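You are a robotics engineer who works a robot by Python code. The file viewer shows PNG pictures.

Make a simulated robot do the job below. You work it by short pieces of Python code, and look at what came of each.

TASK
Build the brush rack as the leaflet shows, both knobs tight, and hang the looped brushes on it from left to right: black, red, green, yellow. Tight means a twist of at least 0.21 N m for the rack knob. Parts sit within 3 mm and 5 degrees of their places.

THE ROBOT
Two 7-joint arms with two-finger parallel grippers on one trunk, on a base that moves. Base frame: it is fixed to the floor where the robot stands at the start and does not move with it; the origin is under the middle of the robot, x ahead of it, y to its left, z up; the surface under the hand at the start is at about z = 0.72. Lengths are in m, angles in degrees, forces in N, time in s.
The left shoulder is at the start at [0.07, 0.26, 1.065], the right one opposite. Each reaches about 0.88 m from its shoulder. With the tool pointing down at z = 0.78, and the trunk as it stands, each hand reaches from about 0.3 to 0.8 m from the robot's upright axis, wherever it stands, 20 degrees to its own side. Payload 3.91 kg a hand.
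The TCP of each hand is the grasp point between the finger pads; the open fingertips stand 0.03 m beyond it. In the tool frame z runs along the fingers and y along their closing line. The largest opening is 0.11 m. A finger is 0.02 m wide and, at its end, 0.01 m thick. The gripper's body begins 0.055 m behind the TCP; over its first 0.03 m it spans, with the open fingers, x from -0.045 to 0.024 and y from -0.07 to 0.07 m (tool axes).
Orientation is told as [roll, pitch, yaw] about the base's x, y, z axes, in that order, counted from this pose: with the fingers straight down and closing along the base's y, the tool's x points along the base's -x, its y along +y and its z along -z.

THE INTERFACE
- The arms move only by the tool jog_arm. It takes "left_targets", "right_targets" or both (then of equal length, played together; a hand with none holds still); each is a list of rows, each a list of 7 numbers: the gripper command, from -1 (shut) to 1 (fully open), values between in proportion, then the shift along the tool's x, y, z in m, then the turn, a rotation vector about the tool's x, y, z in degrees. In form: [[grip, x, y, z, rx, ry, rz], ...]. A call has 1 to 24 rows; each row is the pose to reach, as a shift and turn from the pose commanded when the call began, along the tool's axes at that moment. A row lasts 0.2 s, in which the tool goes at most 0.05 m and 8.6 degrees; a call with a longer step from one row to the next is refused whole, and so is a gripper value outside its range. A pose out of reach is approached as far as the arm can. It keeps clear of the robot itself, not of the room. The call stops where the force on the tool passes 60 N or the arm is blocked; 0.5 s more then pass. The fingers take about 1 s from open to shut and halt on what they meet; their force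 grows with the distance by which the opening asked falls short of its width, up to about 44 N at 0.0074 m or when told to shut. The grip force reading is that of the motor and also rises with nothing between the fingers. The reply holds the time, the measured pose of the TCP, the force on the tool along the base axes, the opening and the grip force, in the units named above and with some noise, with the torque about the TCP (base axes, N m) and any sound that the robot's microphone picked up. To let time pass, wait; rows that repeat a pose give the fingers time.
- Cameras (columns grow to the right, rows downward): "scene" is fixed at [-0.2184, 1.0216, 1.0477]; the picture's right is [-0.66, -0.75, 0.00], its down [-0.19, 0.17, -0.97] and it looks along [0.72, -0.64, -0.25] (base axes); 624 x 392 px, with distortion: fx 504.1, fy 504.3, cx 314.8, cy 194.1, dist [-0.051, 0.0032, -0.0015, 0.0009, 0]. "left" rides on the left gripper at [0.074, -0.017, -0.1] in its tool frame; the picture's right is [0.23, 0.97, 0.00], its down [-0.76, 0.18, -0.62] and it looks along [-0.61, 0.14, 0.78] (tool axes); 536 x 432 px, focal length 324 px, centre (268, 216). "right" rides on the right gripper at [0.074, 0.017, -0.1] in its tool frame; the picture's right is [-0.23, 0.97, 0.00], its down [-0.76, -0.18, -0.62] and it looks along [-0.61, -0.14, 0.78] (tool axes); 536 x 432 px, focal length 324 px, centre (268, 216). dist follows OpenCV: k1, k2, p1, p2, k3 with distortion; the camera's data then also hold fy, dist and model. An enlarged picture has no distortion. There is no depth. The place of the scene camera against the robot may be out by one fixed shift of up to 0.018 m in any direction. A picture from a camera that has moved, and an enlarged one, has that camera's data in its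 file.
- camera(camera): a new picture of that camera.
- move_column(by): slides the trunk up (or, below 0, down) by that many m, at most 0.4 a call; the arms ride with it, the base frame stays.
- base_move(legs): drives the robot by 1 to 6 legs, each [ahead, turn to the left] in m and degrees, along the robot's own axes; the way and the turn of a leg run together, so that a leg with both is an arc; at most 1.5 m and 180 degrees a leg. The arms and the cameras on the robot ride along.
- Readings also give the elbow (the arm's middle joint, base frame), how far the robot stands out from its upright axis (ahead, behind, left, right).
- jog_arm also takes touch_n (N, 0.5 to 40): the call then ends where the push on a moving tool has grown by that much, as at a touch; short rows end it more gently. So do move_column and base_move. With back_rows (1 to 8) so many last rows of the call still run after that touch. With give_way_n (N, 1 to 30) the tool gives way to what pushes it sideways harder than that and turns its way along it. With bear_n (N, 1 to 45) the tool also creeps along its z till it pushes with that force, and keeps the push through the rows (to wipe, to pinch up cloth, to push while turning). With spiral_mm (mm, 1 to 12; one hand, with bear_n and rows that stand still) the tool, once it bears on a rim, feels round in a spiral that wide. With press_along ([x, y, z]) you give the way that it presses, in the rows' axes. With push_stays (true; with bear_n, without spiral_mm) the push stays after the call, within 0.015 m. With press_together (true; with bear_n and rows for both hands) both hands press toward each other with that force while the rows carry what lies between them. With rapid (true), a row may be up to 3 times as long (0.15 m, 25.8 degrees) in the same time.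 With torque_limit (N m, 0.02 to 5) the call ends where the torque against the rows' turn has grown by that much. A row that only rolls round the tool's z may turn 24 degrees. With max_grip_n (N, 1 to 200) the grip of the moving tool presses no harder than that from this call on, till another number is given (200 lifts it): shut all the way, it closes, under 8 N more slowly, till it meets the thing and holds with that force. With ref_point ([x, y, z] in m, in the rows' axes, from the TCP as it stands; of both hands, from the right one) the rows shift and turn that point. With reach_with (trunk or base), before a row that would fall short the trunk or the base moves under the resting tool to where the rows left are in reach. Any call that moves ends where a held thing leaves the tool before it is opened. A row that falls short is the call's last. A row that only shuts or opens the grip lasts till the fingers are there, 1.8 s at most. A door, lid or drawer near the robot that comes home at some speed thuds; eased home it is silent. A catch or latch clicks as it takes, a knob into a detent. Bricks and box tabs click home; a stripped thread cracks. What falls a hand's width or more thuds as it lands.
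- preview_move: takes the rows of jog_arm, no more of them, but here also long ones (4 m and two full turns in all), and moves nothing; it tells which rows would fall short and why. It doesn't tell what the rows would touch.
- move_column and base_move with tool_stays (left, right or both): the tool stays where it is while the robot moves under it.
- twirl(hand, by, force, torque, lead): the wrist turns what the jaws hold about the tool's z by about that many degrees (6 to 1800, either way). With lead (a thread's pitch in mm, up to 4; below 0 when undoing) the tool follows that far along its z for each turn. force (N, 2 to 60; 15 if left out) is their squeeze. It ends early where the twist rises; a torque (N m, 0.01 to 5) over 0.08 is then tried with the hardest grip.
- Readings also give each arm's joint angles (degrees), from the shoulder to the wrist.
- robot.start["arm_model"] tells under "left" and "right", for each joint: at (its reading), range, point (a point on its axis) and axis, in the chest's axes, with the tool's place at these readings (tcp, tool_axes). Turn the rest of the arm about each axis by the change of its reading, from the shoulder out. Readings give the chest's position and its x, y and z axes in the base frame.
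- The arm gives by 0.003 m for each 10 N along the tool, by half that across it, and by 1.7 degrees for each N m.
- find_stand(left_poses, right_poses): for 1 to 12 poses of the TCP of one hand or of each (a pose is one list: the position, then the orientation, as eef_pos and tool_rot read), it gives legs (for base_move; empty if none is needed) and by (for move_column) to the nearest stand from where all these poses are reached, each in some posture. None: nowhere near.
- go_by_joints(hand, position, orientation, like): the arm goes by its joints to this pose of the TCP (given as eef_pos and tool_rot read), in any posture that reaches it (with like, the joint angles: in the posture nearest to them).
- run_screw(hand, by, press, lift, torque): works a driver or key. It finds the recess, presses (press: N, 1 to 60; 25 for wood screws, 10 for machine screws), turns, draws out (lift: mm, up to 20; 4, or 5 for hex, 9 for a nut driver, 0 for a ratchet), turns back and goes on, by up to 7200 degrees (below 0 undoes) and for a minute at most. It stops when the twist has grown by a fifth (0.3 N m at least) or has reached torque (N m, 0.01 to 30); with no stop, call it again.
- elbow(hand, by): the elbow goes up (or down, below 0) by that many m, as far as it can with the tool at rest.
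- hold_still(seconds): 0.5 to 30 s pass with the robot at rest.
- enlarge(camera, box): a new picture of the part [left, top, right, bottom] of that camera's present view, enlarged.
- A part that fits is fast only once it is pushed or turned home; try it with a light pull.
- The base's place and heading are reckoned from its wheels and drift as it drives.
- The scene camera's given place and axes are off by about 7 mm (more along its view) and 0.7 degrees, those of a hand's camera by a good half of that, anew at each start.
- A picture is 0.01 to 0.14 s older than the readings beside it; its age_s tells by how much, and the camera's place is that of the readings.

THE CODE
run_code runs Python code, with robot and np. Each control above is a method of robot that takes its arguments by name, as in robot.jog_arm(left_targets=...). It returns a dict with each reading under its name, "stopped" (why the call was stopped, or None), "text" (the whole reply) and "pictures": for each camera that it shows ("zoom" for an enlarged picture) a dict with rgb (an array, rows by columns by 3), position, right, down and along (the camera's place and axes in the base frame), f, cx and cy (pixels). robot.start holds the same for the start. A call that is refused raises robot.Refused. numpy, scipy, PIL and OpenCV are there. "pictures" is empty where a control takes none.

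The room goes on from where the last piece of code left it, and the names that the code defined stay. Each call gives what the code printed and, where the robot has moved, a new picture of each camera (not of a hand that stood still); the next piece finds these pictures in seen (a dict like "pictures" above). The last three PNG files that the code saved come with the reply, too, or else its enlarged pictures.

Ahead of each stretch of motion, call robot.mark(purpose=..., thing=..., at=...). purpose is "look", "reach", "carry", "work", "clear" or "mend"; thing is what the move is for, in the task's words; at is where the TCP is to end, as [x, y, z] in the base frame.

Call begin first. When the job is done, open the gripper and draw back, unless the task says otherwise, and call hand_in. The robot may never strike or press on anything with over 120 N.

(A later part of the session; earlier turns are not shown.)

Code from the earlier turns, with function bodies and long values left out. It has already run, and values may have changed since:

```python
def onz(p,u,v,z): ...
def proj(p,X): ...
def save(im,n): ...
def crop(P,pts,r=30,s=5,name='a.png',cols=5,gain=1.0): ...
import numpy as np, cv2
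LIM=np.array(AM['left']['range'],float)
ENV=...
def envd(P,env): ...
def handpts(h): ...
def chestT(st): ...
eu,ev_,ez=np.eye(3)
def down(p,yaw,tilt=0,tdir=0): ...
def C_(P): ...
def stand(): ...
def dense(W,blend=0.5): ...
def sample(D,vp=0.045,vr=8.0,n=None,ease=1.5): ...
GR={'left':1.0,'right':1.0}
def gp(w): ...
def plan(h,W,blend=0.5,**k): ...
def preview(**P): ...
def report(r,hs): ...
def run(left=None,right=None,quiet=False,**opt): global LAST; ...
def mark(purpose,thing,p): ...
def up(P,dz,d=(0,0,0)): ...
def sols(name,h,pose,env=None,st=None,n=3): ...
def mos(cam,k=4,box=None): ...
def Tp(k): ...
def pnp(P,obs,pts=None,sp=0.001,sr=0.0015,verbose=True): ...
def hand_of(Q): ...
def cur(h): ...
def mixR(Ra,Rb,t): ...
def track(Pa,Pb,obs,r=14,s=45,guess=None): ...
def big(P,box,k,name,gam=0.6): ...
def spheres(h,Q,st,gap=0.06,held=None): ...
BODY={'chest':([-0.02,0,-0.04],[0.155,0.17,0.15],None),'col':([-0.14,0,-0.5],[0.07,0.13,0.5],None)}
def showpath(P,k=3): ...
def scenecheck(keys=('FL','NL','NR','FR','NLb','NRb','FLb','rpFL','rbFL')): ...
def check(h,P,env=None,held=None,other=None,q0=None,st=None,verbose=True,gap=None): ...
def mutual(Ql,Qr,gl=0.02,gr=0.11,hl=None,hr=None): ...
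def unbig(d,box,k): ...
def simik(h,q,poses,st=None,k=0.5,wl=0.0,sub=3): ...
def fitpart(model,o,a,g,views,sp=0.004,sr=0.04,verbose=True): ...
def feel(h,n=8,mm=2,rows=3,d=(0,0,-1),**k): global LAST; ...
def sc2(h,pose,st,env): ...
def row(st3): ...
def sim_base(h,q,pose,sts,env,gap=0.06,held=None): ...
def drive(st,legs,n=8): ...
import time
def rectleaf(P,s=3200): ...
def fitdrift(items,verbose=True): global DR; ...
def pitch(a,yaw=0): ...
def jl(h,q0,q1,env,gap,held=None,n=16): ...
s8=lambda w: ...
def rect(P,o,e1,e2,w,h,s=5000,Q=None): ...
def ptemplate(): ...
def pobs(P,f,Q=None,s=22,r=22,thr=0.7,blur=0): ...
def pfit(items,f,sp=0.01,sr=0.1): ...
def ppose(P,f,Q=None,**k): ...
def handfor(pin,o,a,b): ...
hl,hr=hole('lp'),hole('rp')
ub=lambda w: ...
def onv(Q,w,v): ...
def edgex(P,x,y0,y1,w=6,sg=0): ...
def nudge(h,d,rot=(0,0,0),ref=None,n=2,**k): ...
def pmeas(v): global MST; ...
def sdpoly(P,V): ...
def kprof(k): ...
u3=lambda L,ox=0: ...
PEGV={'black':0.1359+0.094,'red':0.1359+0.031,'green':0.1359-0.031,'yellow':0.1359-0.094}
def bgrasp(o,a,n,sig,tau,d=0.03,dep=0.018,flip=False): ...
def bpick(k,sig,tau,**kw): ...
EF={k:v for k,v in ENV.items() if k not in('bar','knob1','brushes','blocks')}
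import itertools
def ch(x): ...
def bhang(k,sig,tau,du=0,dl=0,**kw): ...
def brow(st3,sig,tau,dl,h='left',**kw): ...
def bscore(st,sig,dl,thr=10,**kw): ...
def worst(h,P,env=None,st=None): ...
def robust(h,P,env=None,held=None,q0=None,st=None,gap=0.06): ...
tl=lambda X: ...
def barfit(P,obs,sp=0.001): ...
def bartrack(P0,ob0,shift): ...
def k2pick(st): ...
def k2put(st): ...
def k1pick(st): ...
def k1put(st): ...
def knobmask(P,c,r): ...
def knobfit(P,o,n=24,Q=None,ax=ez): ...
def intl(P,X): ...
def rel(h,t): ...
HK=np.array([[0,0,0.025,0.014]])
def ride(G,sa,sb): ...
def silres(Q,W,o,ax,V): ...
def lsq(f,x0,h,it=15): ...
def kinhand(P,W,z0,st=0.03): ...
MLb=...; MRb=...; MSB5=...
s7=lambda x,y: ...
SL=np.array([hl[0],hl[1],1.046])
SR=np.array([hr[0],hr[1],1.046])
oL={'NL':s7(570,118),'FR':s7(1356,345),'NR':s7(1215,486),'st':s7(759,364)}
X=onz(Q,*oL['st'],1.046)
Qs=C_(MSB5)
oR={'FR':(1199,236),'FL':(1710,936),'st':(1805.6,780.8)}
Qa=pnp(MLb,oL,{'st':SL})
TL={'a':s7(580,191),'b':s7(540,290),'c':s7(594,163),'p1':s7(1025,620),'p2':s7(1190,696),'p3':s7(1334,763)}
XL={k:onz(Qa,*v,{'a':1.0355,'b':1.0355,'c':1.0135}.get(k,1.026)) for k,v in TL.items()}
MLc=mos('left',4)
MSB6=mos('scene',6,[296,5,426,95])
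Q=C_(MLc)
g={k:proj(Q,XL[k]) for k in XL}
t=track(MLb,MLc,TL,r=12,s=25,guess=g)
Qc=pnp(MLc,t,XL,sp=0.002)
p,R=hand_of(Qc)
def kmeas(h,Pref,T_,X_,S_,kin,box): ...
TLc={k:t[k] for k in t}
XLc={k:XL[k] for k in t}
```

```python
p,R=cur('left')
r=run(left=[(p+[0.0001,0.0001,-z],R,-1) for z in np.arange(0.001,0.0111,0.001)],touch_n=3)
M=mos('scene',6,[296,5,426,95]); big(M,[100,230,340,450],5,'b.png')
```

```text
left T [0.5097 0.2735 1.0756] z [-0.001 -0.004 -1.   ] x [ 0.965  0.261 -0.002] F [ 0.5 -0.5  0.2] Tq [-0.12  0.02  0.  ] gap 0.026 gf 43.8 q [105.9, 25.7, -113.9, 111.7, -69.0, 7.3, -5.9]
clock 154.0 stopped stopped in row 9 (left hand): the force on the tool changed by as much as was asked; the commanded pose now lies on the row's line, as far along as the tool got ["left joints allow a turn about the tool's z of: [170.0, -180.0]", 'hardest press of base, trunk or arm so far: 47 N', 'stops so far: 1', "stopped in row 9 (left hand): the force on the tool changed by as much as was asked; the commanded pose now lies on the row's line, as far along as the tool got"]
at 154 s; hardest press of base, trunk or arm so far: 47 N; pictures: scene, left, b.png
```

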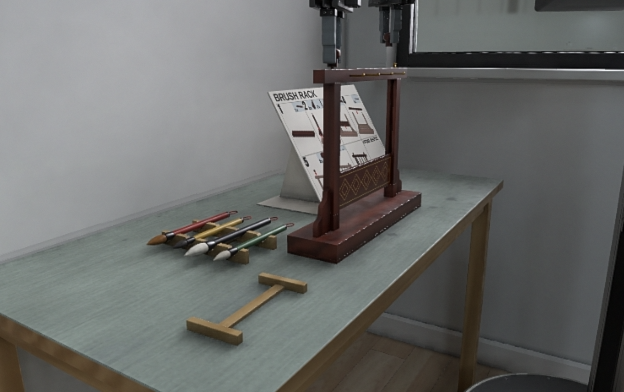

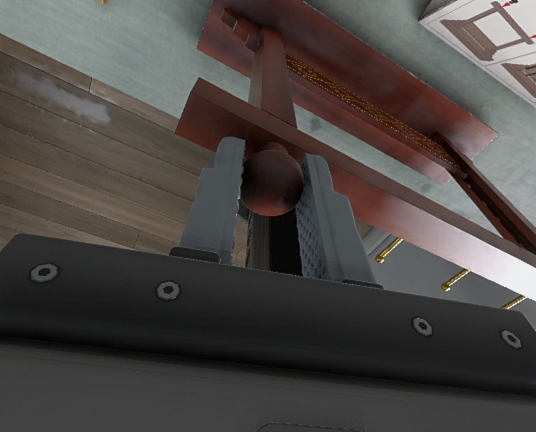

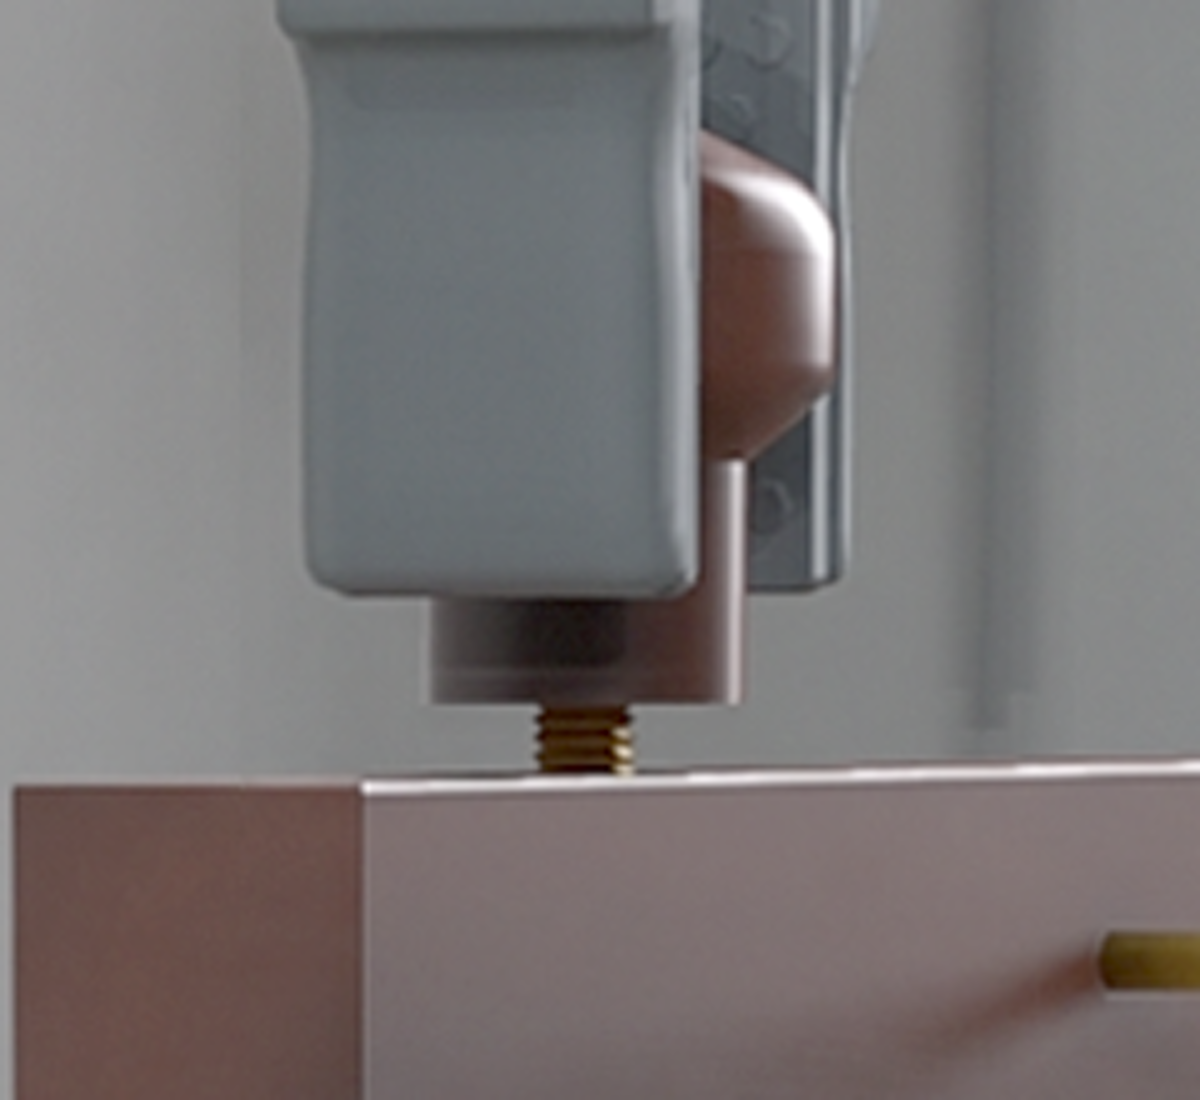

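```python
mark('work','left knob',[hl[0],hl[1],1.0715])
r=robot.twirl(hand='left',by=1800,force=15,torque=0.3,lead=1.0); LAST=r; report(r,['left']); print(r['text'])
M=mos('scene',6,[296,5,426,95]); big(M,[100,230,340,450],5,'b.png')
```

```text
left T [0.5081 0.2746 1.0731] z [ 0.008 -0.01  -1.   ] x [-0.71  -0.704  0.001] F [ 0.7  0.6 -0.2] Tq [ 0.01 -0.01 -0.02] gap 0.0413 gf 0.0 q [96.2, 28.8, -98.5, 111.1, -82.2, 2.8, -158.4]
clock 214.1 stopped None ['hardest press of base, trunk or arm so far: 47 N', 'stops so far: 1', 'fingers rolled: 1050.0', 'strokes: 7']
clock: 214.1
left_eef_pos: [0.4114, 0.4019, 1.0731]
left_tool_rot: [-0.7, 0.1, 60.7]
left_contact_force: [0.5, 0.8, -0.2]
left_mean force: [-0.05, 0.08, 0.25]
left_wrist_torque: [0.01, -0.01, -0.02]
left_finger_gap: 0.0413
left_grasp_force: 0.0
left_joint angles: [96.2, 28.8, -98.5, 111.1, -82.2, 2.8, -158.4]
left_elbow: [0.2337, 0.5597, 1.3669]
right_eef_pos: [0.5811, 0.0442, 1.1223]
right_tool_rot: [-0.2, 0.0, 78.9]
right_contact_force: [0.1, -0.8, 0.0]
right_mean force: [0.1, -0.08, -0.1]
right_wrist_torque: [0.05, 0.03, 0.01]
right_finger_gap: 0.0259
right_grasp_force: 44.5
right_joint angles: [113.3, 29.8, -112.7, 123.5, -70.3, 10.9, 133.9]
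right_elbow: [0.6484, -0.168, 1.4583]
trunk travel left (down, up): [-0.846, 0.094]
robot x, y, heading: [0.0977, -0.0108, 31.2]
stands out: [0.532, 0.284, 0.482, 0.498]
chest position: [0.0958, -0.01, 1.3346]
chest axes: [[0.8552, 0.5184, -0.0001], [-0.5184, 0.8552, 0.0001], [0.0002, 0.0, 1.0]]
hardest press of base, trunk or arm so far: 47 N
stops so far: 1
fingers rolled: 1050.0
strokes: 7
at 214 s; hardest press of base, trunk or arm so far: 47 N; pictures: scene, left, b.png
```

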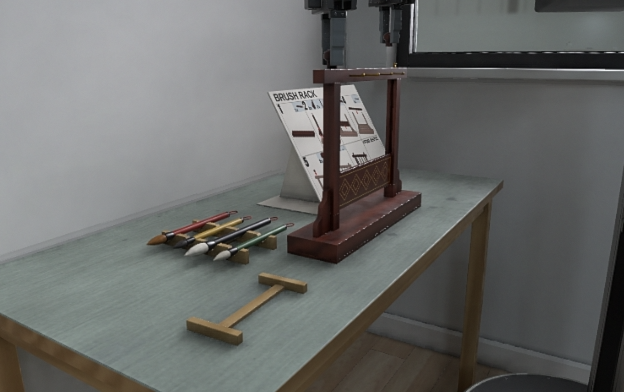

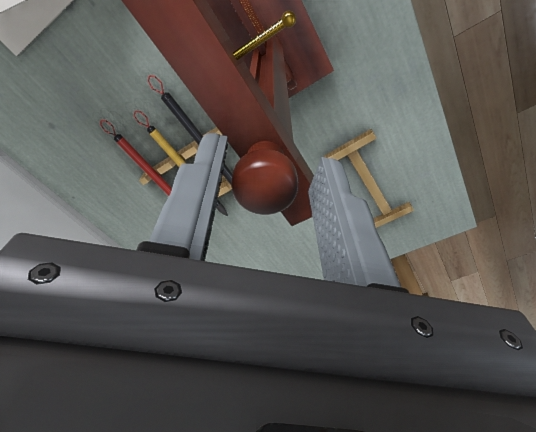

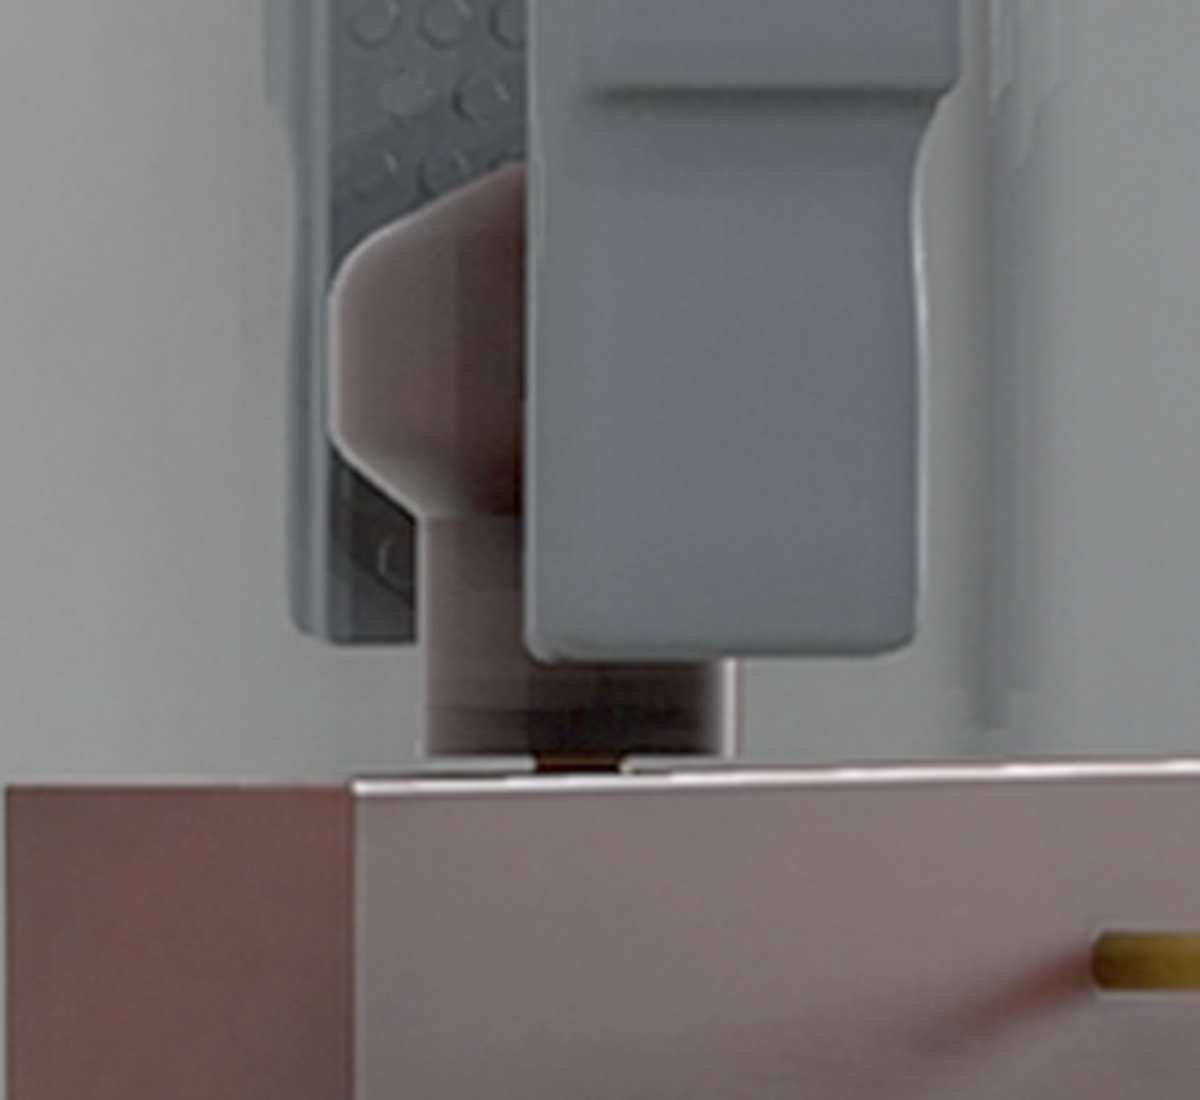

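```python
P=mos('left',5,[200,110,340,240]); save((255*(P['rgb']/255)**0.6).astype(np.uint8),'a.png'); PK=P
M=scenecheck()
```

```text
{'FL': [-0.1, 0.0], 'NL': [-0.3, -0.1], 'NLb': [-0.1, -0.1], 'NRb': [0.0, 0.0], 'FLb': [-0.2, -0.3]}
at 214 s; hardest press of base, trunk or arm so far: 47 N; pictures: a.png
```

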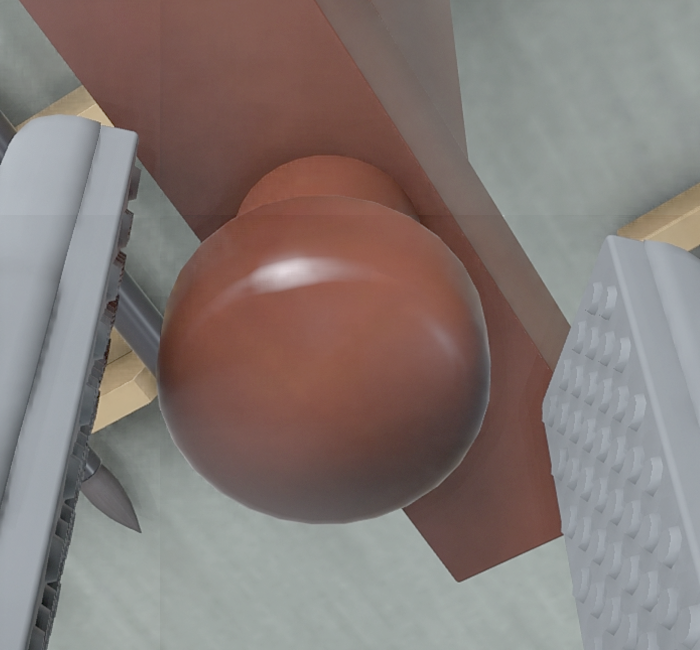

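```python
x=kinhand(PK,[(328,155),(280,167),(375,168),(248,196),(405,197),(325,195),(250,211),(410,215),(190,258),(462,262),(325,524),(240,500),(410,503),(180,445),(470,440)],0.0362,0.01)
p,R=cur('left'); lev=np.cross(R[:,2],-ez); print(np.degrees(lev))
nudge('left',R@np.array([x[0],x[1],0])*0.85,lev*0.8,ref=p+R@[0,0,0.02],n=1)
GR['left']=gp(0.0413)
```

```text
bottom in tool [-0.48 -2.35 36.04] tilt deg [-0.1  0.2] res [ 0.17  0.07  0.08 -0.05 -0.1  -0.05 -0.06  0.04 -0.    0.02  0.32 -0.05  0.16 -0.18 -0.36]
[ 0.5758  0.451  -0.    ]
left T [0.5109 0.2725 1.0734] z [ 0.001  0.002 -1.   ] x [-0.71  -0.704 -0.002] F [0.1 0.1 0.6] Tq [-0.03 -0.04  0.01] gap 0.0261 gf 44.4 q [97.4, 27.8, -100.4, 110.6, -81.2, 3.5, -158.0]
clock 215.4 stopped None ["left joints allow a turn about the tool's z of: [10.0, -330.0]", 'hardest press of base, trunk or arm so far: 47 N', 'stops so far: 1']
at 215 s; hardest press of base, trunk or arm so far: 47 N; pictures: scene, left
```

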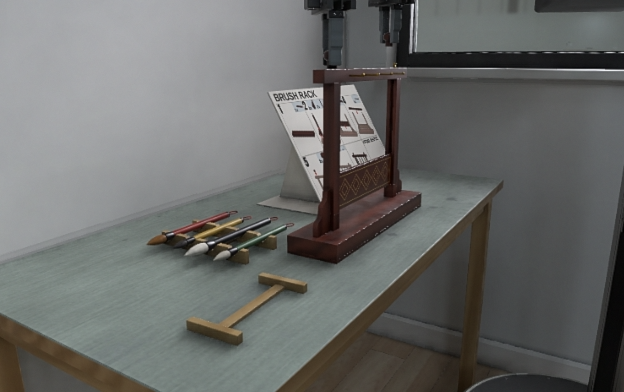

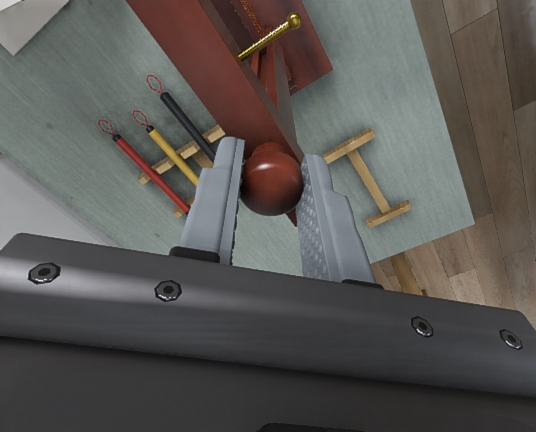

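```python
r=robot.twirl(hand='left',by=720,force=15,torque=0.3,lead=1.0); LAST=r; GR['left']=gp(r['left_finger_gap']); report(r,['left'])
M=mos('scene',6,[296,5,426,95]); big(M,[100,230,340,450],5,'b.png')
```

```text
left T [0.5109 0.2723 1.0704] z [-0.008  0.006 -1.   ] x [ 0.891 -0.454 -0.01 ] F [ 0.6 -0.3  1.3] Tq [ 0.04 -0.    0.03] gap 0.0417 gf 0.0 q [95.0, 27.5, -97.1, 109.5, -84.6, 2.9, -50.4]
clock 270.4 stopped the twist at the wrist rose to the torque asked for ['hardest press of base, trunk or arm so far: 47 N', 'stops so far: 1', 'fingers rolled: 427.0', 'strokes: 6', 'stopped: the twist at the wrist rose to the torque asked for']
at 270 s; hardest press of base, trunk or arm so far: 47 N; pictures: scene, left, b.png
```

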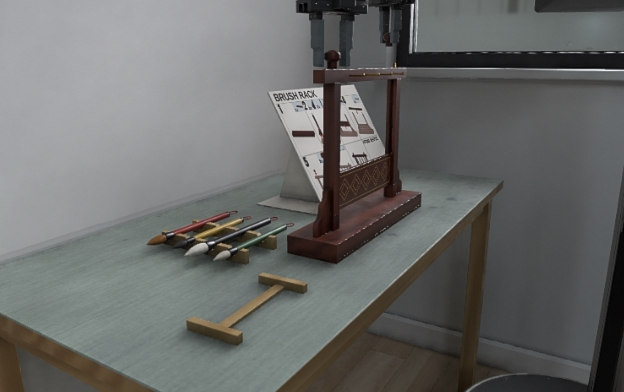

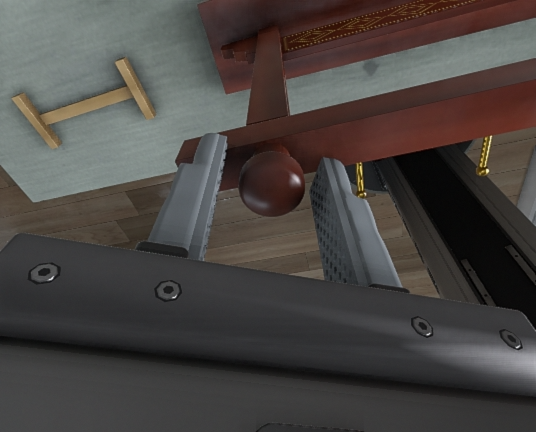

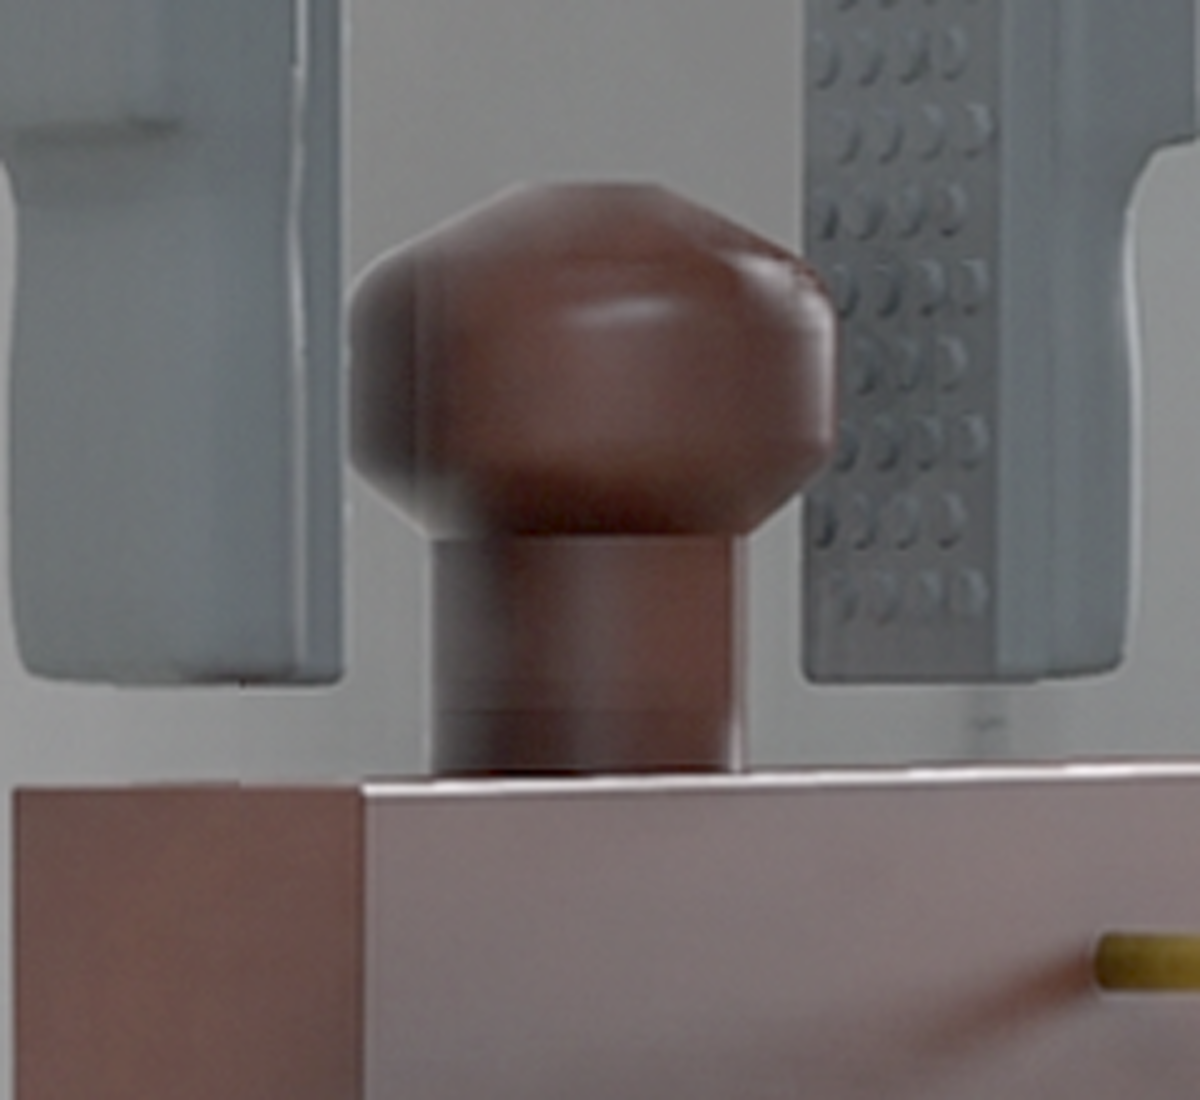

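```python
ENV['kn']=EF['kn']
def bscore(st,sig,dls,thr=8,**kw):
    m=99
    for ps in(bhang('yellow',sig,0,-0.03,dls[3],**kw),bpick('red',sig,0,**kw),bhang('green',sig,0,-0.03,dls[2],**kw),bhang('red',sig,0,-0.03,dls[1],**kw),bhang('black',sig,0,-0.03,dls[0],**kw),bpick('green',sig,0,**kw)):
        m=min(m,sc2('left',ps,st,EF))
        if m<thr: break
    return m
res=[];t=time.time()
for sig in(20,30):
    for u0,v0,ps,c in itertools.product((0.12,0.15,0.18,0.21,0.24),(-0.17,-0.14,-0.11,-0.08,-0.05),(-35,-28,-21,-14,-7),(0.27,0.30,0.33)):
        m=bscore((u0,v0,ps,c),sig,(-15,-20,-24,-28),d=0.033,dep=0.021)
        if m>8: res.append((round(m),sig,u0,v0,ps,c))
for r_ in sorted(res,reverse=True)[:24]: print(r_)
print(time.time()-t)
```

```text
(19, 30, 0.24, -0.11, -14, 0.33)
(18, 30, 0.24, -0.11, -7, 0.3)
(18, 30, 0.21, -0.11, -14, 0.3)
(18, 20, 0.24, -0.14, -7, 0.33)
(17, 30, 0.24, -0.08, -7, 0.33)
(17, 30, 0.24, -0.14, -7, 0.3)
(17, 30, 0.24, -0.14, -14, 0.3)
(17, 30, 0.18, -0.08, -21, 0.3)
(16, 30, 0.24, -0.08, -7, 0.3)
(16, 30, 0.24, -0.11, -14, 0.3)
(16, 30, 0.24, -0.14, -21, 0.33)
(16, 30, 0.18, -0.08, -14, 0.3)
(16, 30, 0.18, -0.11, -14, 0.27)
(16, 20, 0.24, -0.11, -7, 0.33)
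(16, 20, 0.21, -0.11, -14, 0.33)
(16, 20, 0.21, -0.14, -7, 0.3)
(15, 30, 0.24, -0.14, -7, 0.27)
(15, 30, 0.24, -0.17, -14, 0.3)
(15, 30, 0.21, -0.08, -7, 0.3)
(15, 30, 0.21, -0.08, -14, 0.33)
(15, 30, 0.21, -0.08, -21, 0.3)
(15, 30, 0.21, -0.14, -14, 0.27)
(15, 30, 0.18, -0.11, -21, 0.3)
(15, 20, 0.24, -0.17, -14, 0.33)
14.008243322372437
at 270 s; hardest press of base, trunk or arm so far: 47 N; pictures: none, as the robot has not moved
```

```python
DL={'black':-15,'red':-20,'green':-24,'yellow':-28}; BK=dict(d=0.033,dep=0.021)
st0=stand(); LEG=[[0.012,-39],[0.088,3]]; sts=drive(st0,LEG); S3=sts[-1]; print(np.round(S3,3))
for c in(0.27,0.30):
    st=(*S3[:3],c); print(c)
    for k in PEGV:
        sols('pick '+k,'left',bpick(k,30,0,**BK),EF,st,2); sols('hang '+k,'left',bhang(k,30,0,-0.03,DL[k],**BK),EF,st,2)
```

```text
[  0.184  -0.069 -20.747   0.269]
0.27
pick black       hand 0.063 [47, 69, -117, 77, -4, 23, -145] 27 | [-4, 46, 7, 63, -77, -10, 165] 7 | 
hang black       hand 0.087 [-52, 14, -13, 96, 66, 68, -130] 14 | 
pick red         hand 0.079 [51, 59, -116, 54, -10, 39, -143] 29 | [33, 49, -46, 27, -67, 19, 161] 11 | 
hang red         hand 0.080 [-49, 19, -27, 99, 66, 66, -141] 17 | 
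pick green       hand 0.031 [43, 72, -120, 83, 2, 20, -147] 25 | [-16, 44, 15, 71, -77, -10, 165] 7 | 
hang green       hand 0.092 [-44, 22, -39, 101, 64, 62, -152] 20 | 
pick yellow      hand 0.079 [49, 65, -118, 64, -6, 33, -144] 28 | [12, 51, -14, 44, -73, 2, 160] 11 | 
hang yellow      hand 0.088 [-33, 24, -57, 100, 71, 57, -158] 13 | [-50, 0, -3, 105, -14, 64, 168] 4 | 
0.3
pick black       hand 0.063 [43, 64, -118, 70, 0, 25, -143] 29 | [-1, 46, -1, 55, -71, -6, 160] 12 | 
hang black       hand 0.087 [-49, 9, -8, 88, 65, 73, -125] 17 | 
pick red         hand 0.079 [46, 53, -118, 44, -3, 43, -139] 29 | [38, 24, 76, 24, 50, -75, -5] 7 | 
hang red         hand 0.080 [-47, 14, -21, 91, 65, 70, -136] 19 | 
pick green       hand 0.031 [39, 68, -119, 76, 6, 22, -145] 27 | [-12, 44, 9, 63, -72, -8, 160] 12 | 
hang green       hand 0.092 [-43, 16, -33, 93, 62, 67, -147] 22 | 
pick yellow      hand 0.079 [44, 60, -117, 56, -2, 36, -142] 30 | [19, 49, -29, 33, -67, 11, 156] 16 | 
hang yellow      hand 0.088 [-35, 18, -48, 93, 66, 62, -153] 18 | [-47, 0, -2, 98, -16, 68, 166] 5 |
at 270 s; hardest press of base, trunk or arm so far: 47 N; pictures: none, as the robot has not moved
```

```python
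BL={'black':0.234,'red':0.219,'green':0.203,'yellow':0.189}
def bheld(k,sig,d=0.033,dep=0.021):
    s=np.radians(sig); a=np.array([np.cos(s),0,np.sin(s)]); return np.array([[*(np.array([0,0,dep])+a*x),r] for x,r in[(d+0.018,0.010),(d,0.007),(-0.04,0.007),(-0.08,0.007),(-0.12,0.008),(d-BL[k]+0.06,0.013),(d-BL[k]+0.035,0.012),(d-BL[k]+0.008,0.008)]])
def simq(h,q,P,st,k): return simik(h,q,P,st,k,0,sub=3)
def rep(h,Q,P,st,env,held=None,gap=0.02,nm=''):
    S,r_,p_,R_=spheres(h,Q,st,gap,held); d=envd(S,env)-r_; c,Rc=chestT(st); db=envd((S-c)@Rc,BODY)-r_; db[:,4]=1; n=5+len(handpts(h))
    err=max(np.linalg.norm(p_[i]-P[i][0]) for i in range(len(P))); mg=np.minimum(Q-LIM[:,0],LIM[:,1]-Q).min(0)
    print('  %-8s'%nm,'end',Q[-1].round().astype(int).tolist(),'mg',mg.round().astype(int).tolist(),'err %.3f'%err,'arm %d hand %d rest %d body %d'%(1000*d[:,:5].min(),1000*d[:,5:n].min(),1000*d[2:-2,n:].min(),1000*db.min()),'maxstep',np.abs(np.diff(Q,axis=0)).max().round())
def carrypath(k,sig,G0,G1,via=None):
    R0_,R1_=G0[1],G1[1]
    return [(*G0,-1),(*up(G0,0.07),-1),(np.array([0.575,0.40,0.92]),mixR(R0_,R1_,0.3),-1),(np.array([0.45,0.41,0.985]),mixR(R0_,R1_,0.65),-1),(np.array([0.395,max(G1[0][1]+0.03,0.2),0.985]),mixR(R0_,R1_,0.97),-1),(*G1,-1)]
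EB2=dict(EF); EB2['brushes']=ENV['brushes']; EB2['blocks']=ENV['blocks']
st=(*S3[:3],0.30)
for kk in(0.05,0.5):
    q=np.array([43,64,-118,70,0,25,-143.]); ks=list(PEGV); print('k',kk)
    for i,k in enumerate(ks):
        G0=bpick(k,30,0,**BK); G1=bhang(k,30,0,-0.03,DL[k],**BK); P=sample(dense(carrypath(k,30,G0,G1))); Q=simq('left',q,P,st,kk); rep('left',Q,P,st,EB2,bheld(k,30),nm='to '+k); q=Q[-1]
        if i<3:
            P=sample(dense(carrypath(k,30,bpick(ks[i+1],30,0,**BK),G1)[::-1])); Q=simq('left',q,P,st,kk); rep('left',Q,P,st,EB2,nm='back'); q=Q[-1]
print(len(P))
```

```text
k 0.05
  to black end [-46, 13, -16, 85, 80, 69, -116] mg [3, 36, 23, 55, 1, 45, 26] err 0.000 arm 94 hand 65 rest 26 body 110 maxstep 45.0
  back     end [38, 51, -86, 35, -37, 40, -169] mg [2, 36, 61, 33, 4, 45, 3] err 0.000 arm 64 hand 51 rest 35 body 116 maxstep 28.0
  to red   end [-43, 17, -30, 88, 80, 66, -128] mg [4, 40, 63, 40, 1, 49, 4] err 0.000 arm 82 hand 66 rest 17 body 80 maxstep 29.0
  back     end [0, 66, -52, 74, -29, 18, -169] mg [2, 41, 95, 53, 3, 48, 3] err 0.000 arm 78 hand 31 rest 33 body 85 maxstep 21.0
  to green end [-39, 19, -42, 91, 76, 63, -140] mg [4, 42, 94, 52, 1, 49, 5] err 0.000 arm 84 hand 31 rest 19 body 51 maxstep 20.0
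  back     end [28, 60, -75, 52, -34, 32, -169] mg [2, 43, 72, 50, 5, 48, 3] err 0.000 arm 89 hand 51 rest 33 body 59 maxstep 27.0
  to yellow end [-33, 19, -51, 92, 71, 60, -151] mg [5, 42, 72, 50, 1, 49, 5] err 0.000 arm 101 hand 65 rest 18 body 28 maxstep 33.0
k 0.5
  to black end [-48, 10, -10, 87, 70, 72, -122] mg [3, 33, 30, 55, 0, 43, 25] err 0.000 arm 94 hand 65 rest 26 body 106 maxstep 36.0
  back     end [39, 52, -92, 38, -30, 41, -163] mg [2, 33, 55, 36, 0, 42, 6] err 0.000 arm 71 hand 51 rest 35 body 103 maxstep 25.0
  to red   end [-45, 15, -24, 90, 70, 69, -133] mg [3, 38, 51, 43, 2, 46, 12] err 0.000 arm 92 hand 66 rest 17 body 83 maxstep 55.0
  back     end [2, 67, -57, 75, -27, 19, -167] mg [2, 38, 90, 50, 0, 45, 5] err 0.000 arm 78 hand 31 rest 33 body 88 maxstep 20.0
  to green end [-41, 17, -36, 92, 67, 66, -144] mg [5, 40, 77, 51, 2, 46, 8] err 0.000 arm 85 hand 31 rest 19 body 54 maxstep 25.0
  back     end [30, 60, -83, 53, -29, 33, -164] mg [3, 41, 64, 50, 0, 46, 3] err 0.000 arm 93 hand 51 rest 33 body 62 maxstep 26.0
  to yellow end [-35, 18, -47, 93, 65, 62, -154] mg [4, 41, 56, 49, 5, 46, 11] err 0.000 arm 106 hand 65 rest 18 body 31 maxstep 33.0
20
at 270 s; hardest press of base, trunk or arm so far: 47 N; pictures: none, as the robot has not moved
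```

```python
p,R=cur('left'); gl=GR['left']; Rk=bpick('black',30,0,**BK)[1]; GWL=(np.array([0.59,0.40,1.02]),Rk)
GRk=down([hr[0],hr[1],1.046+0.0368+0.032],190)
Pr=plan('right',[(*GRk,-1)],vr=8.3)
Pl=plan('left',[(p+[0,0,0.07],R,gl),(np.array([0.57,0.37,1.11]),mixR(R,Rk,0.5),gl),(*GWL,gp(0.034))],blend=[(0.35,0.4),(.5,.5)],n=len(Pr))
EL={k:v for k,v in ENV.items()}
Ql,dl_,_=check('left',Pl,EL); Qr_,_,_=check('right',Pr,held=HK,gap=0.026); robust('left',Pl); robust('right',Pr); print(mutual(Ql,Qr_,0.04,0.026)); showpath(Pl[:6],1); preview(left=Pl,right=Pr)
ql=sim_base('left',Ql[-1],GWL,sts,ENV,0.034)
```

```text
check left rows 17 end q [  95.   35. -121.   69.  -51.   41. -153.] margin 5 (j5)
   arm [231, 257, 279, 282, 280, 278, 276, 274, 271, 267, 263, 258, 251, 245, 239, 234, 232]
   hand [65, 91, 115, 117, 115, 112, 110, 108, 107, 106, 106, 107, 108, 104, 104, 106, 107]
   fing [-2, 6, 28, 31, 29, 27, 32, 39, 48, 49, 50, 53, 57, 62, 69, 75, 77]
check right rows 17 end q [ 114.    9. -111.  121.  -63.   12.   25.] margin 14 (j5)
   arm [238, 246, 254, 263, 271, 280, 289, 296, 295, 293, 292, 291, 290, 289, 288, 287, 287]
   hand [145, 144, 144, 143, 143, 141, 138, 134, 131, 128, 126, 124, 124, 123, 123, 122, 122]
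   fing [85, 80, 75, 71, 67, 63, 59, 56, 54, 50, 44, 40, 37, 36, 36, 36, 36]
   held [93, 86, 79, 73, 66, 61, 55, 51, 48, 45, 41, 36, 33, 31, 30, 29, 29]
   k 0.05 arm min 0.231 end [  93.   36. -115.   68.  -57.   39. -157.] margin [65. 50. 32. 33.  0. 76. 15.]
   k 0.5 arm min 0.231 end [  95.   35. -121.   69.  -51.   41. -153.] margin [61. 50. 26. 33.  5. 74. 19.]
   k 1.5 arm min 0.231 end [  95.   35. -121.   69.  -52.   41. -153.] margin [57. 49. 26. 32.  6. 74. 19.]
   k 0.05 arm min 0.238 end [ 114.    9. -111.  121.  -64.   11.   25.] margin [ 56.  32.  34.  20.  14. 104.  40.]
   k 0.5 arm min 0.238 end [ 114.    9. -111.  121.  -63.   12.   25.] margin [ 56.  32.  34.  20.  14. 103.  40.]
   k 1.5 arm min 0.238 end [ 114.    9. -111.  121.  -64.   11.   25.] margin [ 56.  32.  33.  20.  14. 104.  40.]
[0.262 0.254 0.257 0.274 0.288 0.289 0.29  0.291 0.293 0.296 0.299 0.3   0.299 0.298 0.299 0.301 0.303]
[0.511 0.272 1.08 ] z [-0.01  0.01 -1.  ] x [ 0.89 -0.45 -0.01] -0.24
[0.511 0.272 1.106] z [-0.01  0.01 -1.  ] x [ 0.89 -0.45 -0.01] -0.24
[0.515 0.279 1.13 ] z [ 0.   -0.01 -1.  ] x [ 0.87 -0.49  0.01] -0.24
[0.523 0.293 1.132] z [ 0.02 -0.05 -1.  ] x [ 0.83 -0.55  0.04] -0.24
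[0.532 0.307 1.129] z [ 0.04 -0.08 -1.  ] x [ 0.79 -0.61  0.08] -0.24
[0.541 0.322 1.125] z [ 0.05 -0.12 -0.99] x [ 0.73 -0.67  0.12] -0.24
[0.541 0.322 1.125] z [ 0.05 -0.12 -0.99] x [ 0.73 -0.67  0.12] -0.24
preview: every row is in reach
left end q [  79.  112. -101.  107.  -60.   27. -164.] arm clr [236, 239, 242, 244, 246, 248, 249, 250, 250, 249, 249, 249, 248, 248, 248, 248] err 0.0 margin 8
at 270 s; hardest press of base, trunk or arm so far: 47 N; pictures: scene
```

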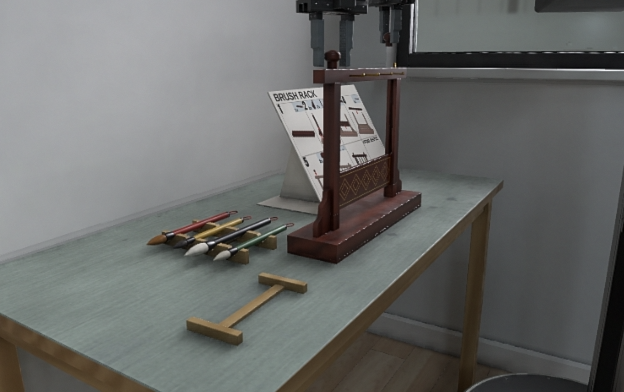

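```python
mark('carry','right knob',[hr[0],hr[1],1.076]); r=run(left=Pl,right=Pr)
MRd=mos('right',4); MSB7=mos('scene',6,[296,5,426,95]); save(cv2.resize(MRd['rgb'],None,fx=.7,fy=.7),'a.png'); big(MSB7,[480,130,720,450],4,'b.png')
Q=C_(MRd); print(proj(Q,SR)*0.7)
```

```text
left T [0.5894 0.4007 1.0224] z [-0.001 -0.503 -0.864] x [-0.002 -0.864  0.503] F [-0.5 -0.   0.2] Tq [-0.01 -0.02 -0.03] gap 0.0336 gf 0.1 q [96.7, 35.0, -124.6, 70.2, -47.6, 42.6, -150.7]
right T [0.5093 0.0002 1.1136] z [-0.001 -0.002 -1.   ] x [ 0.985  0.17  -0.001] F [-0.4  0.2  0.3] Tq [ 0.01 -0.01 -0.02] gap 0.0259 gf 43.9 q [112.7, 9.7, -110.0, 120.8, -65.1, 11.4, 25.0]
clock 274.3 stopped None ["left joints allow a turn about the tool's z of: [30.0, -340.0]", "right joints allow a turn about the tool's z of: [140.0, -200.0]", 'hardest press of base, trunk or arm so far: 47 N', 'stops so far: 1']
[745.0837 369.6091]
at 274 s; hardest press of base, trunk or arm so far: 47 N; pictures: scene, right, left, a.png, b.png
```

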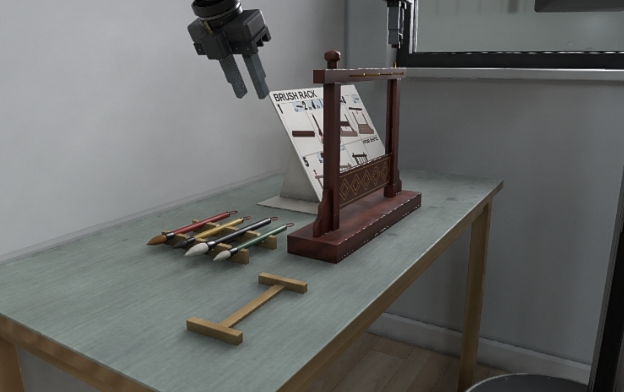

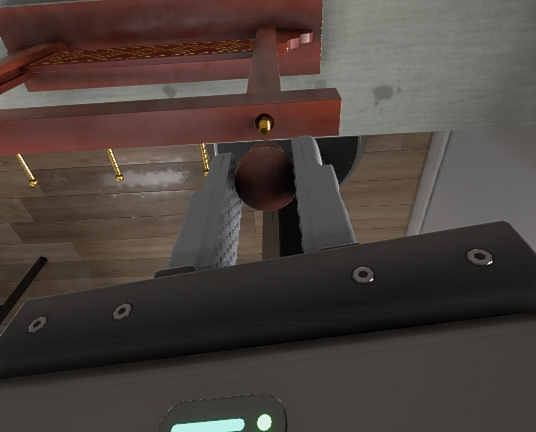

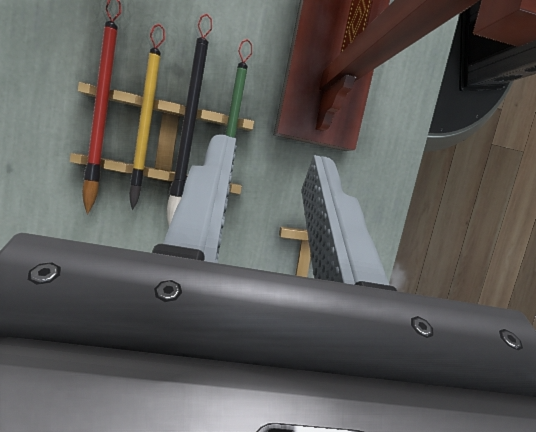

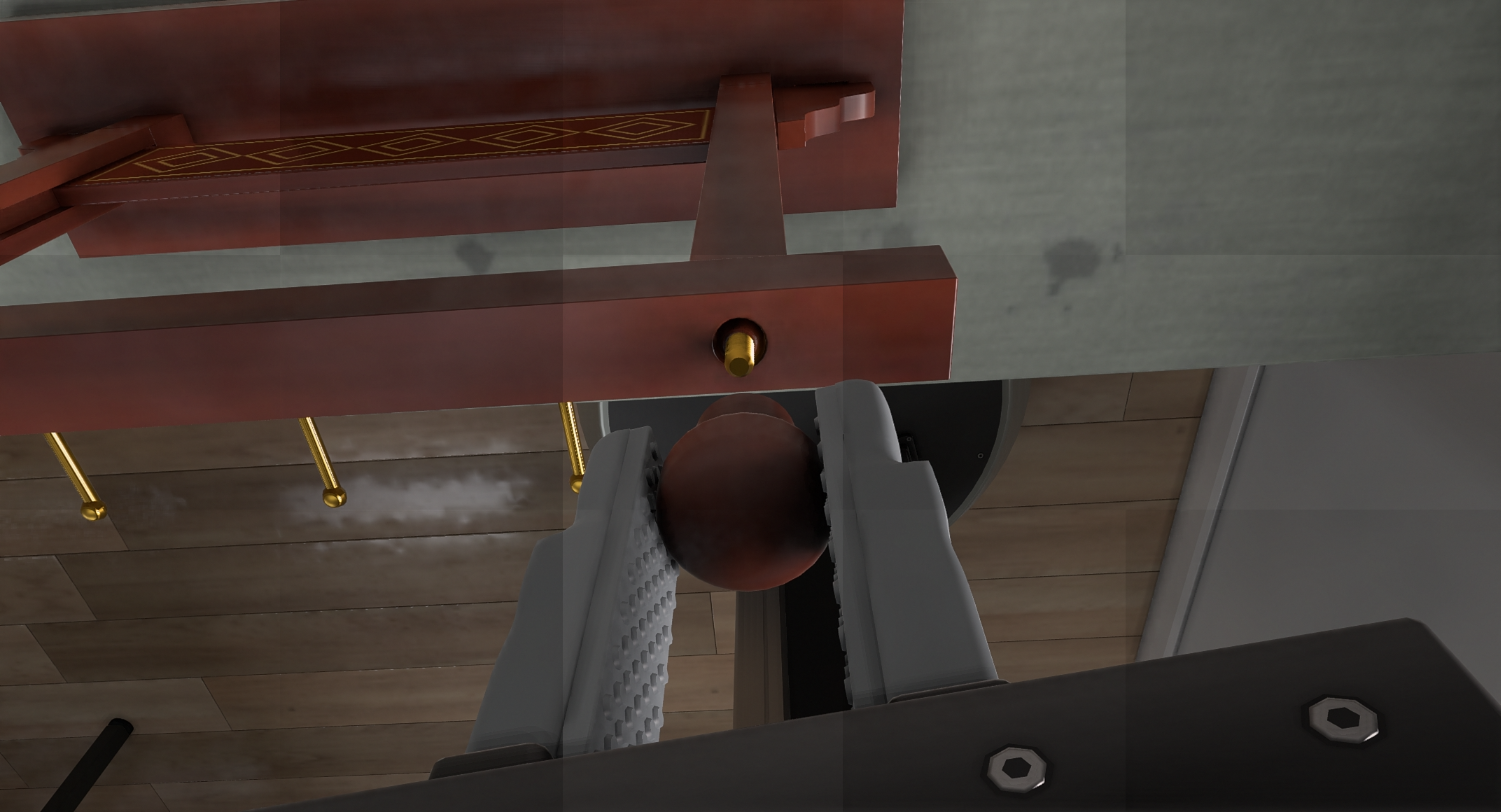

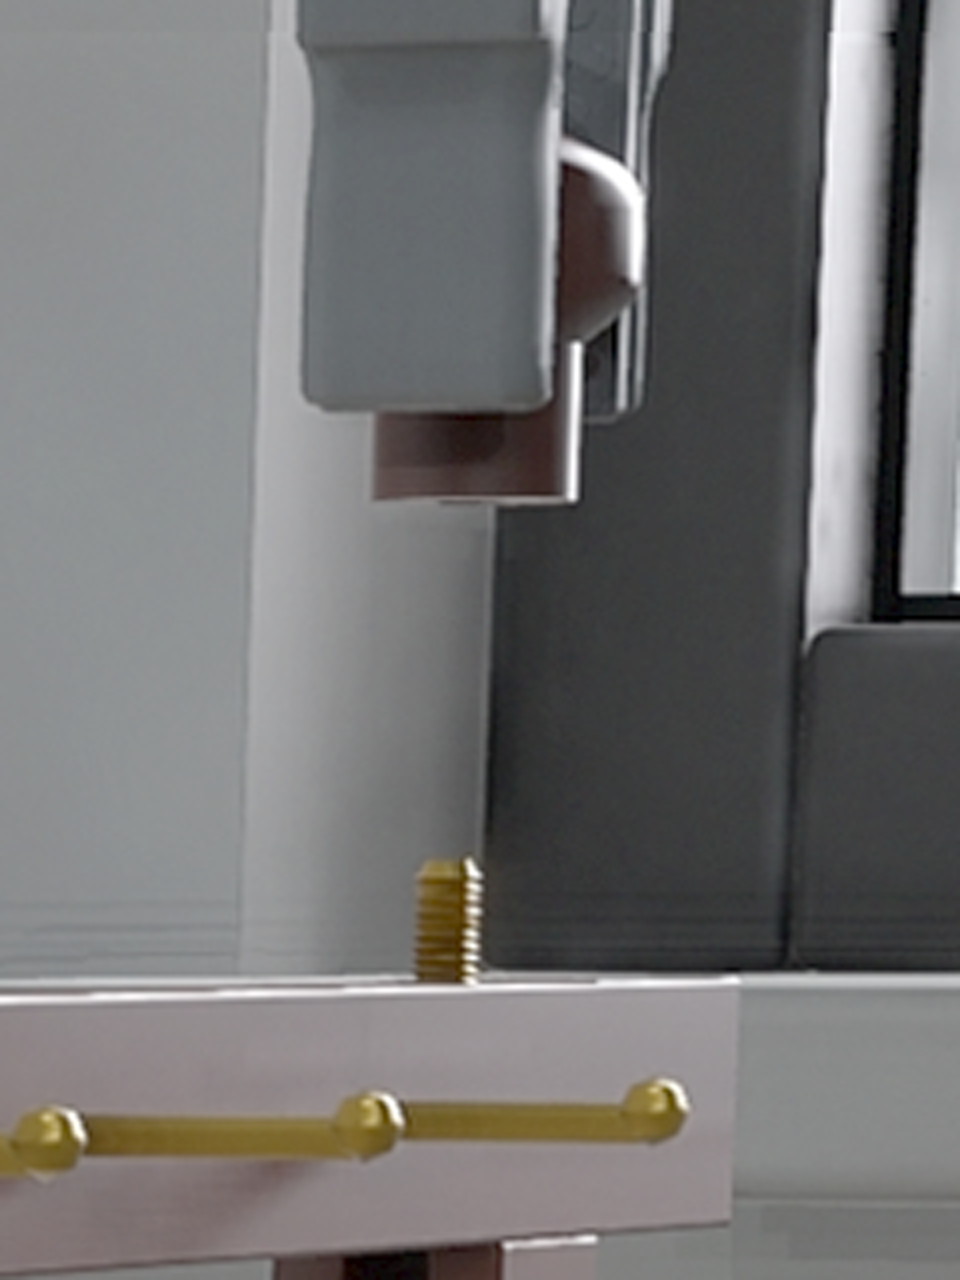

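```python
oR={'NR':s7(896,207),'NL':s7(79,257),'st':s7(739,367)}; crop(MRd,list(oR.values()),r=30,s=5,name='a.png',cols=4,gain=1.6)
Qs=C_(MSB7); w=unbig({'k':(475,500),'s':(449,858)},[480,130],4); Ks,Ss=onv(Qs,w['k'],hr[1]),onv(Qs,w['s'],hr[1]); print('scene knob',Ks.round(4),'stud',Ss.round(4))
SR=np.array([Ss[0],hr[1],1.046])
Qa=pnp(MRd,oR,{'st':SR},sp=0.0015); TR={'a':s7(956,277),'b':s7(949,379),'c':s7(940,245),'p1':s7(93,510),'p2':s7(334,496)}
XR={k:onz(Qa,*v,{'a':1.0355,'b':1.0355,'c':1.0135}.get(k,1.026)) for k,v in TR.items()}; print({k:v.round(4).tolist() for k,v in XR.items()})
p,R=hand_of(Qa); KIN=np.array([-0.0005,0,0.0368]); e=p+R@KIN-SR; print('knob-stud',(e*1000).round(2),'lateral',1000*(e@[0.926,0.378,0]),'scene lateral',(Ks-Ss)[0]*926,(Ks-Ss)[2]*1000)
```

```text
scene knob [0.507  0.0008 1.0765] stud [0.5082 0.0008 1.0462]
pnp shift mm [ 0.429  -1.043   0.4123] deg [-0.1185  0.0932 -0.1553] res [0.5 1.3 0.4]
{'a': [0.5201, -0.0436, 1.0355], 'b': [0.4982, -0.0438, 1.0355], 'c': [0.5197, -0.044, 1.0135], 'p1': [0.4713, 0.1666, 1.026], 'p2': [0.4717, 0.1045, 1.026]}
knob-stud [-0.06 -1.58 31.29] lateral -0.6511070690924455 scene lateral -1.1117463443486713 30.301430206961967
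at 274 s; hardest press of base, trunk or arm so far: 47 N; pictures: a.png
```

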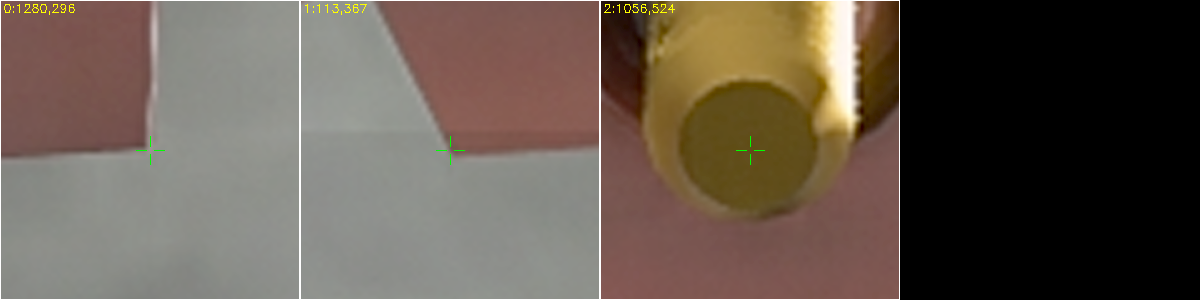

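```python
p,R=cur('right')
r=run(right=plan('right',[(p+[0.0005,0.0014,-0.0275],R,-1)],vp=0.014))
def kmeas(h,Pref,T_,X_,S_,kin,box):
    P=mos(h,4); Q=C_(P); g={k:proj(Q,X_[k]) for k in X_}; t=track(Pref,P,T_,r=12,s=25,guess=g); Qc=pnp(P,t,X_,sp=0.002); p,R=hand_of(Qc); e=p+R@kin-S_; print(list(t),'knob bottom - stud mm',(e*1000).round(2),'lateral',round(1000*(e@[0.926,0.378,0]),2))
    M=mos('scene',6,[296,5,426,95]); big(M,box,5,'b.png'); return e,P,t
e,MRe,t=kmeas('right',MRd,TR,XR,SR,KIN,[480,230,720,450])
```

```text
right T [0.5084 0.0033 1.0874] z [-0.    -0.002 -1.   ] x [ 0.985  0.17  -0.001] F [ 0.4 -0.7 -0.9] Tq [-0.03  0.01  0.01] gap 0.0259 gf 44.0 q [110.1, 8.4, -112.5, 120.0, -63.6, 8.0, 25.0]
clock 275.3 stopped None ["right joints allow a turn about the tool's z of: [150.0, -200.0]", 'hardest press of base, trunk or arm so far: 47 N', 'stops so far: 1']
pnp shift mm [-0.9328 -2.3724  0.6266] deg [-0.0176  0.0396 -0.0498] res [0.4 0.2 0.4 0.4]
['a', 'c', 'p1', 'p2'] knob bottom - stud mm [-0.98 -0.2   5.17] lateral -0.98
at 275 s; hardest press of base, trunk or arm so far: 47 N; pictures: scene, right, b.png
```

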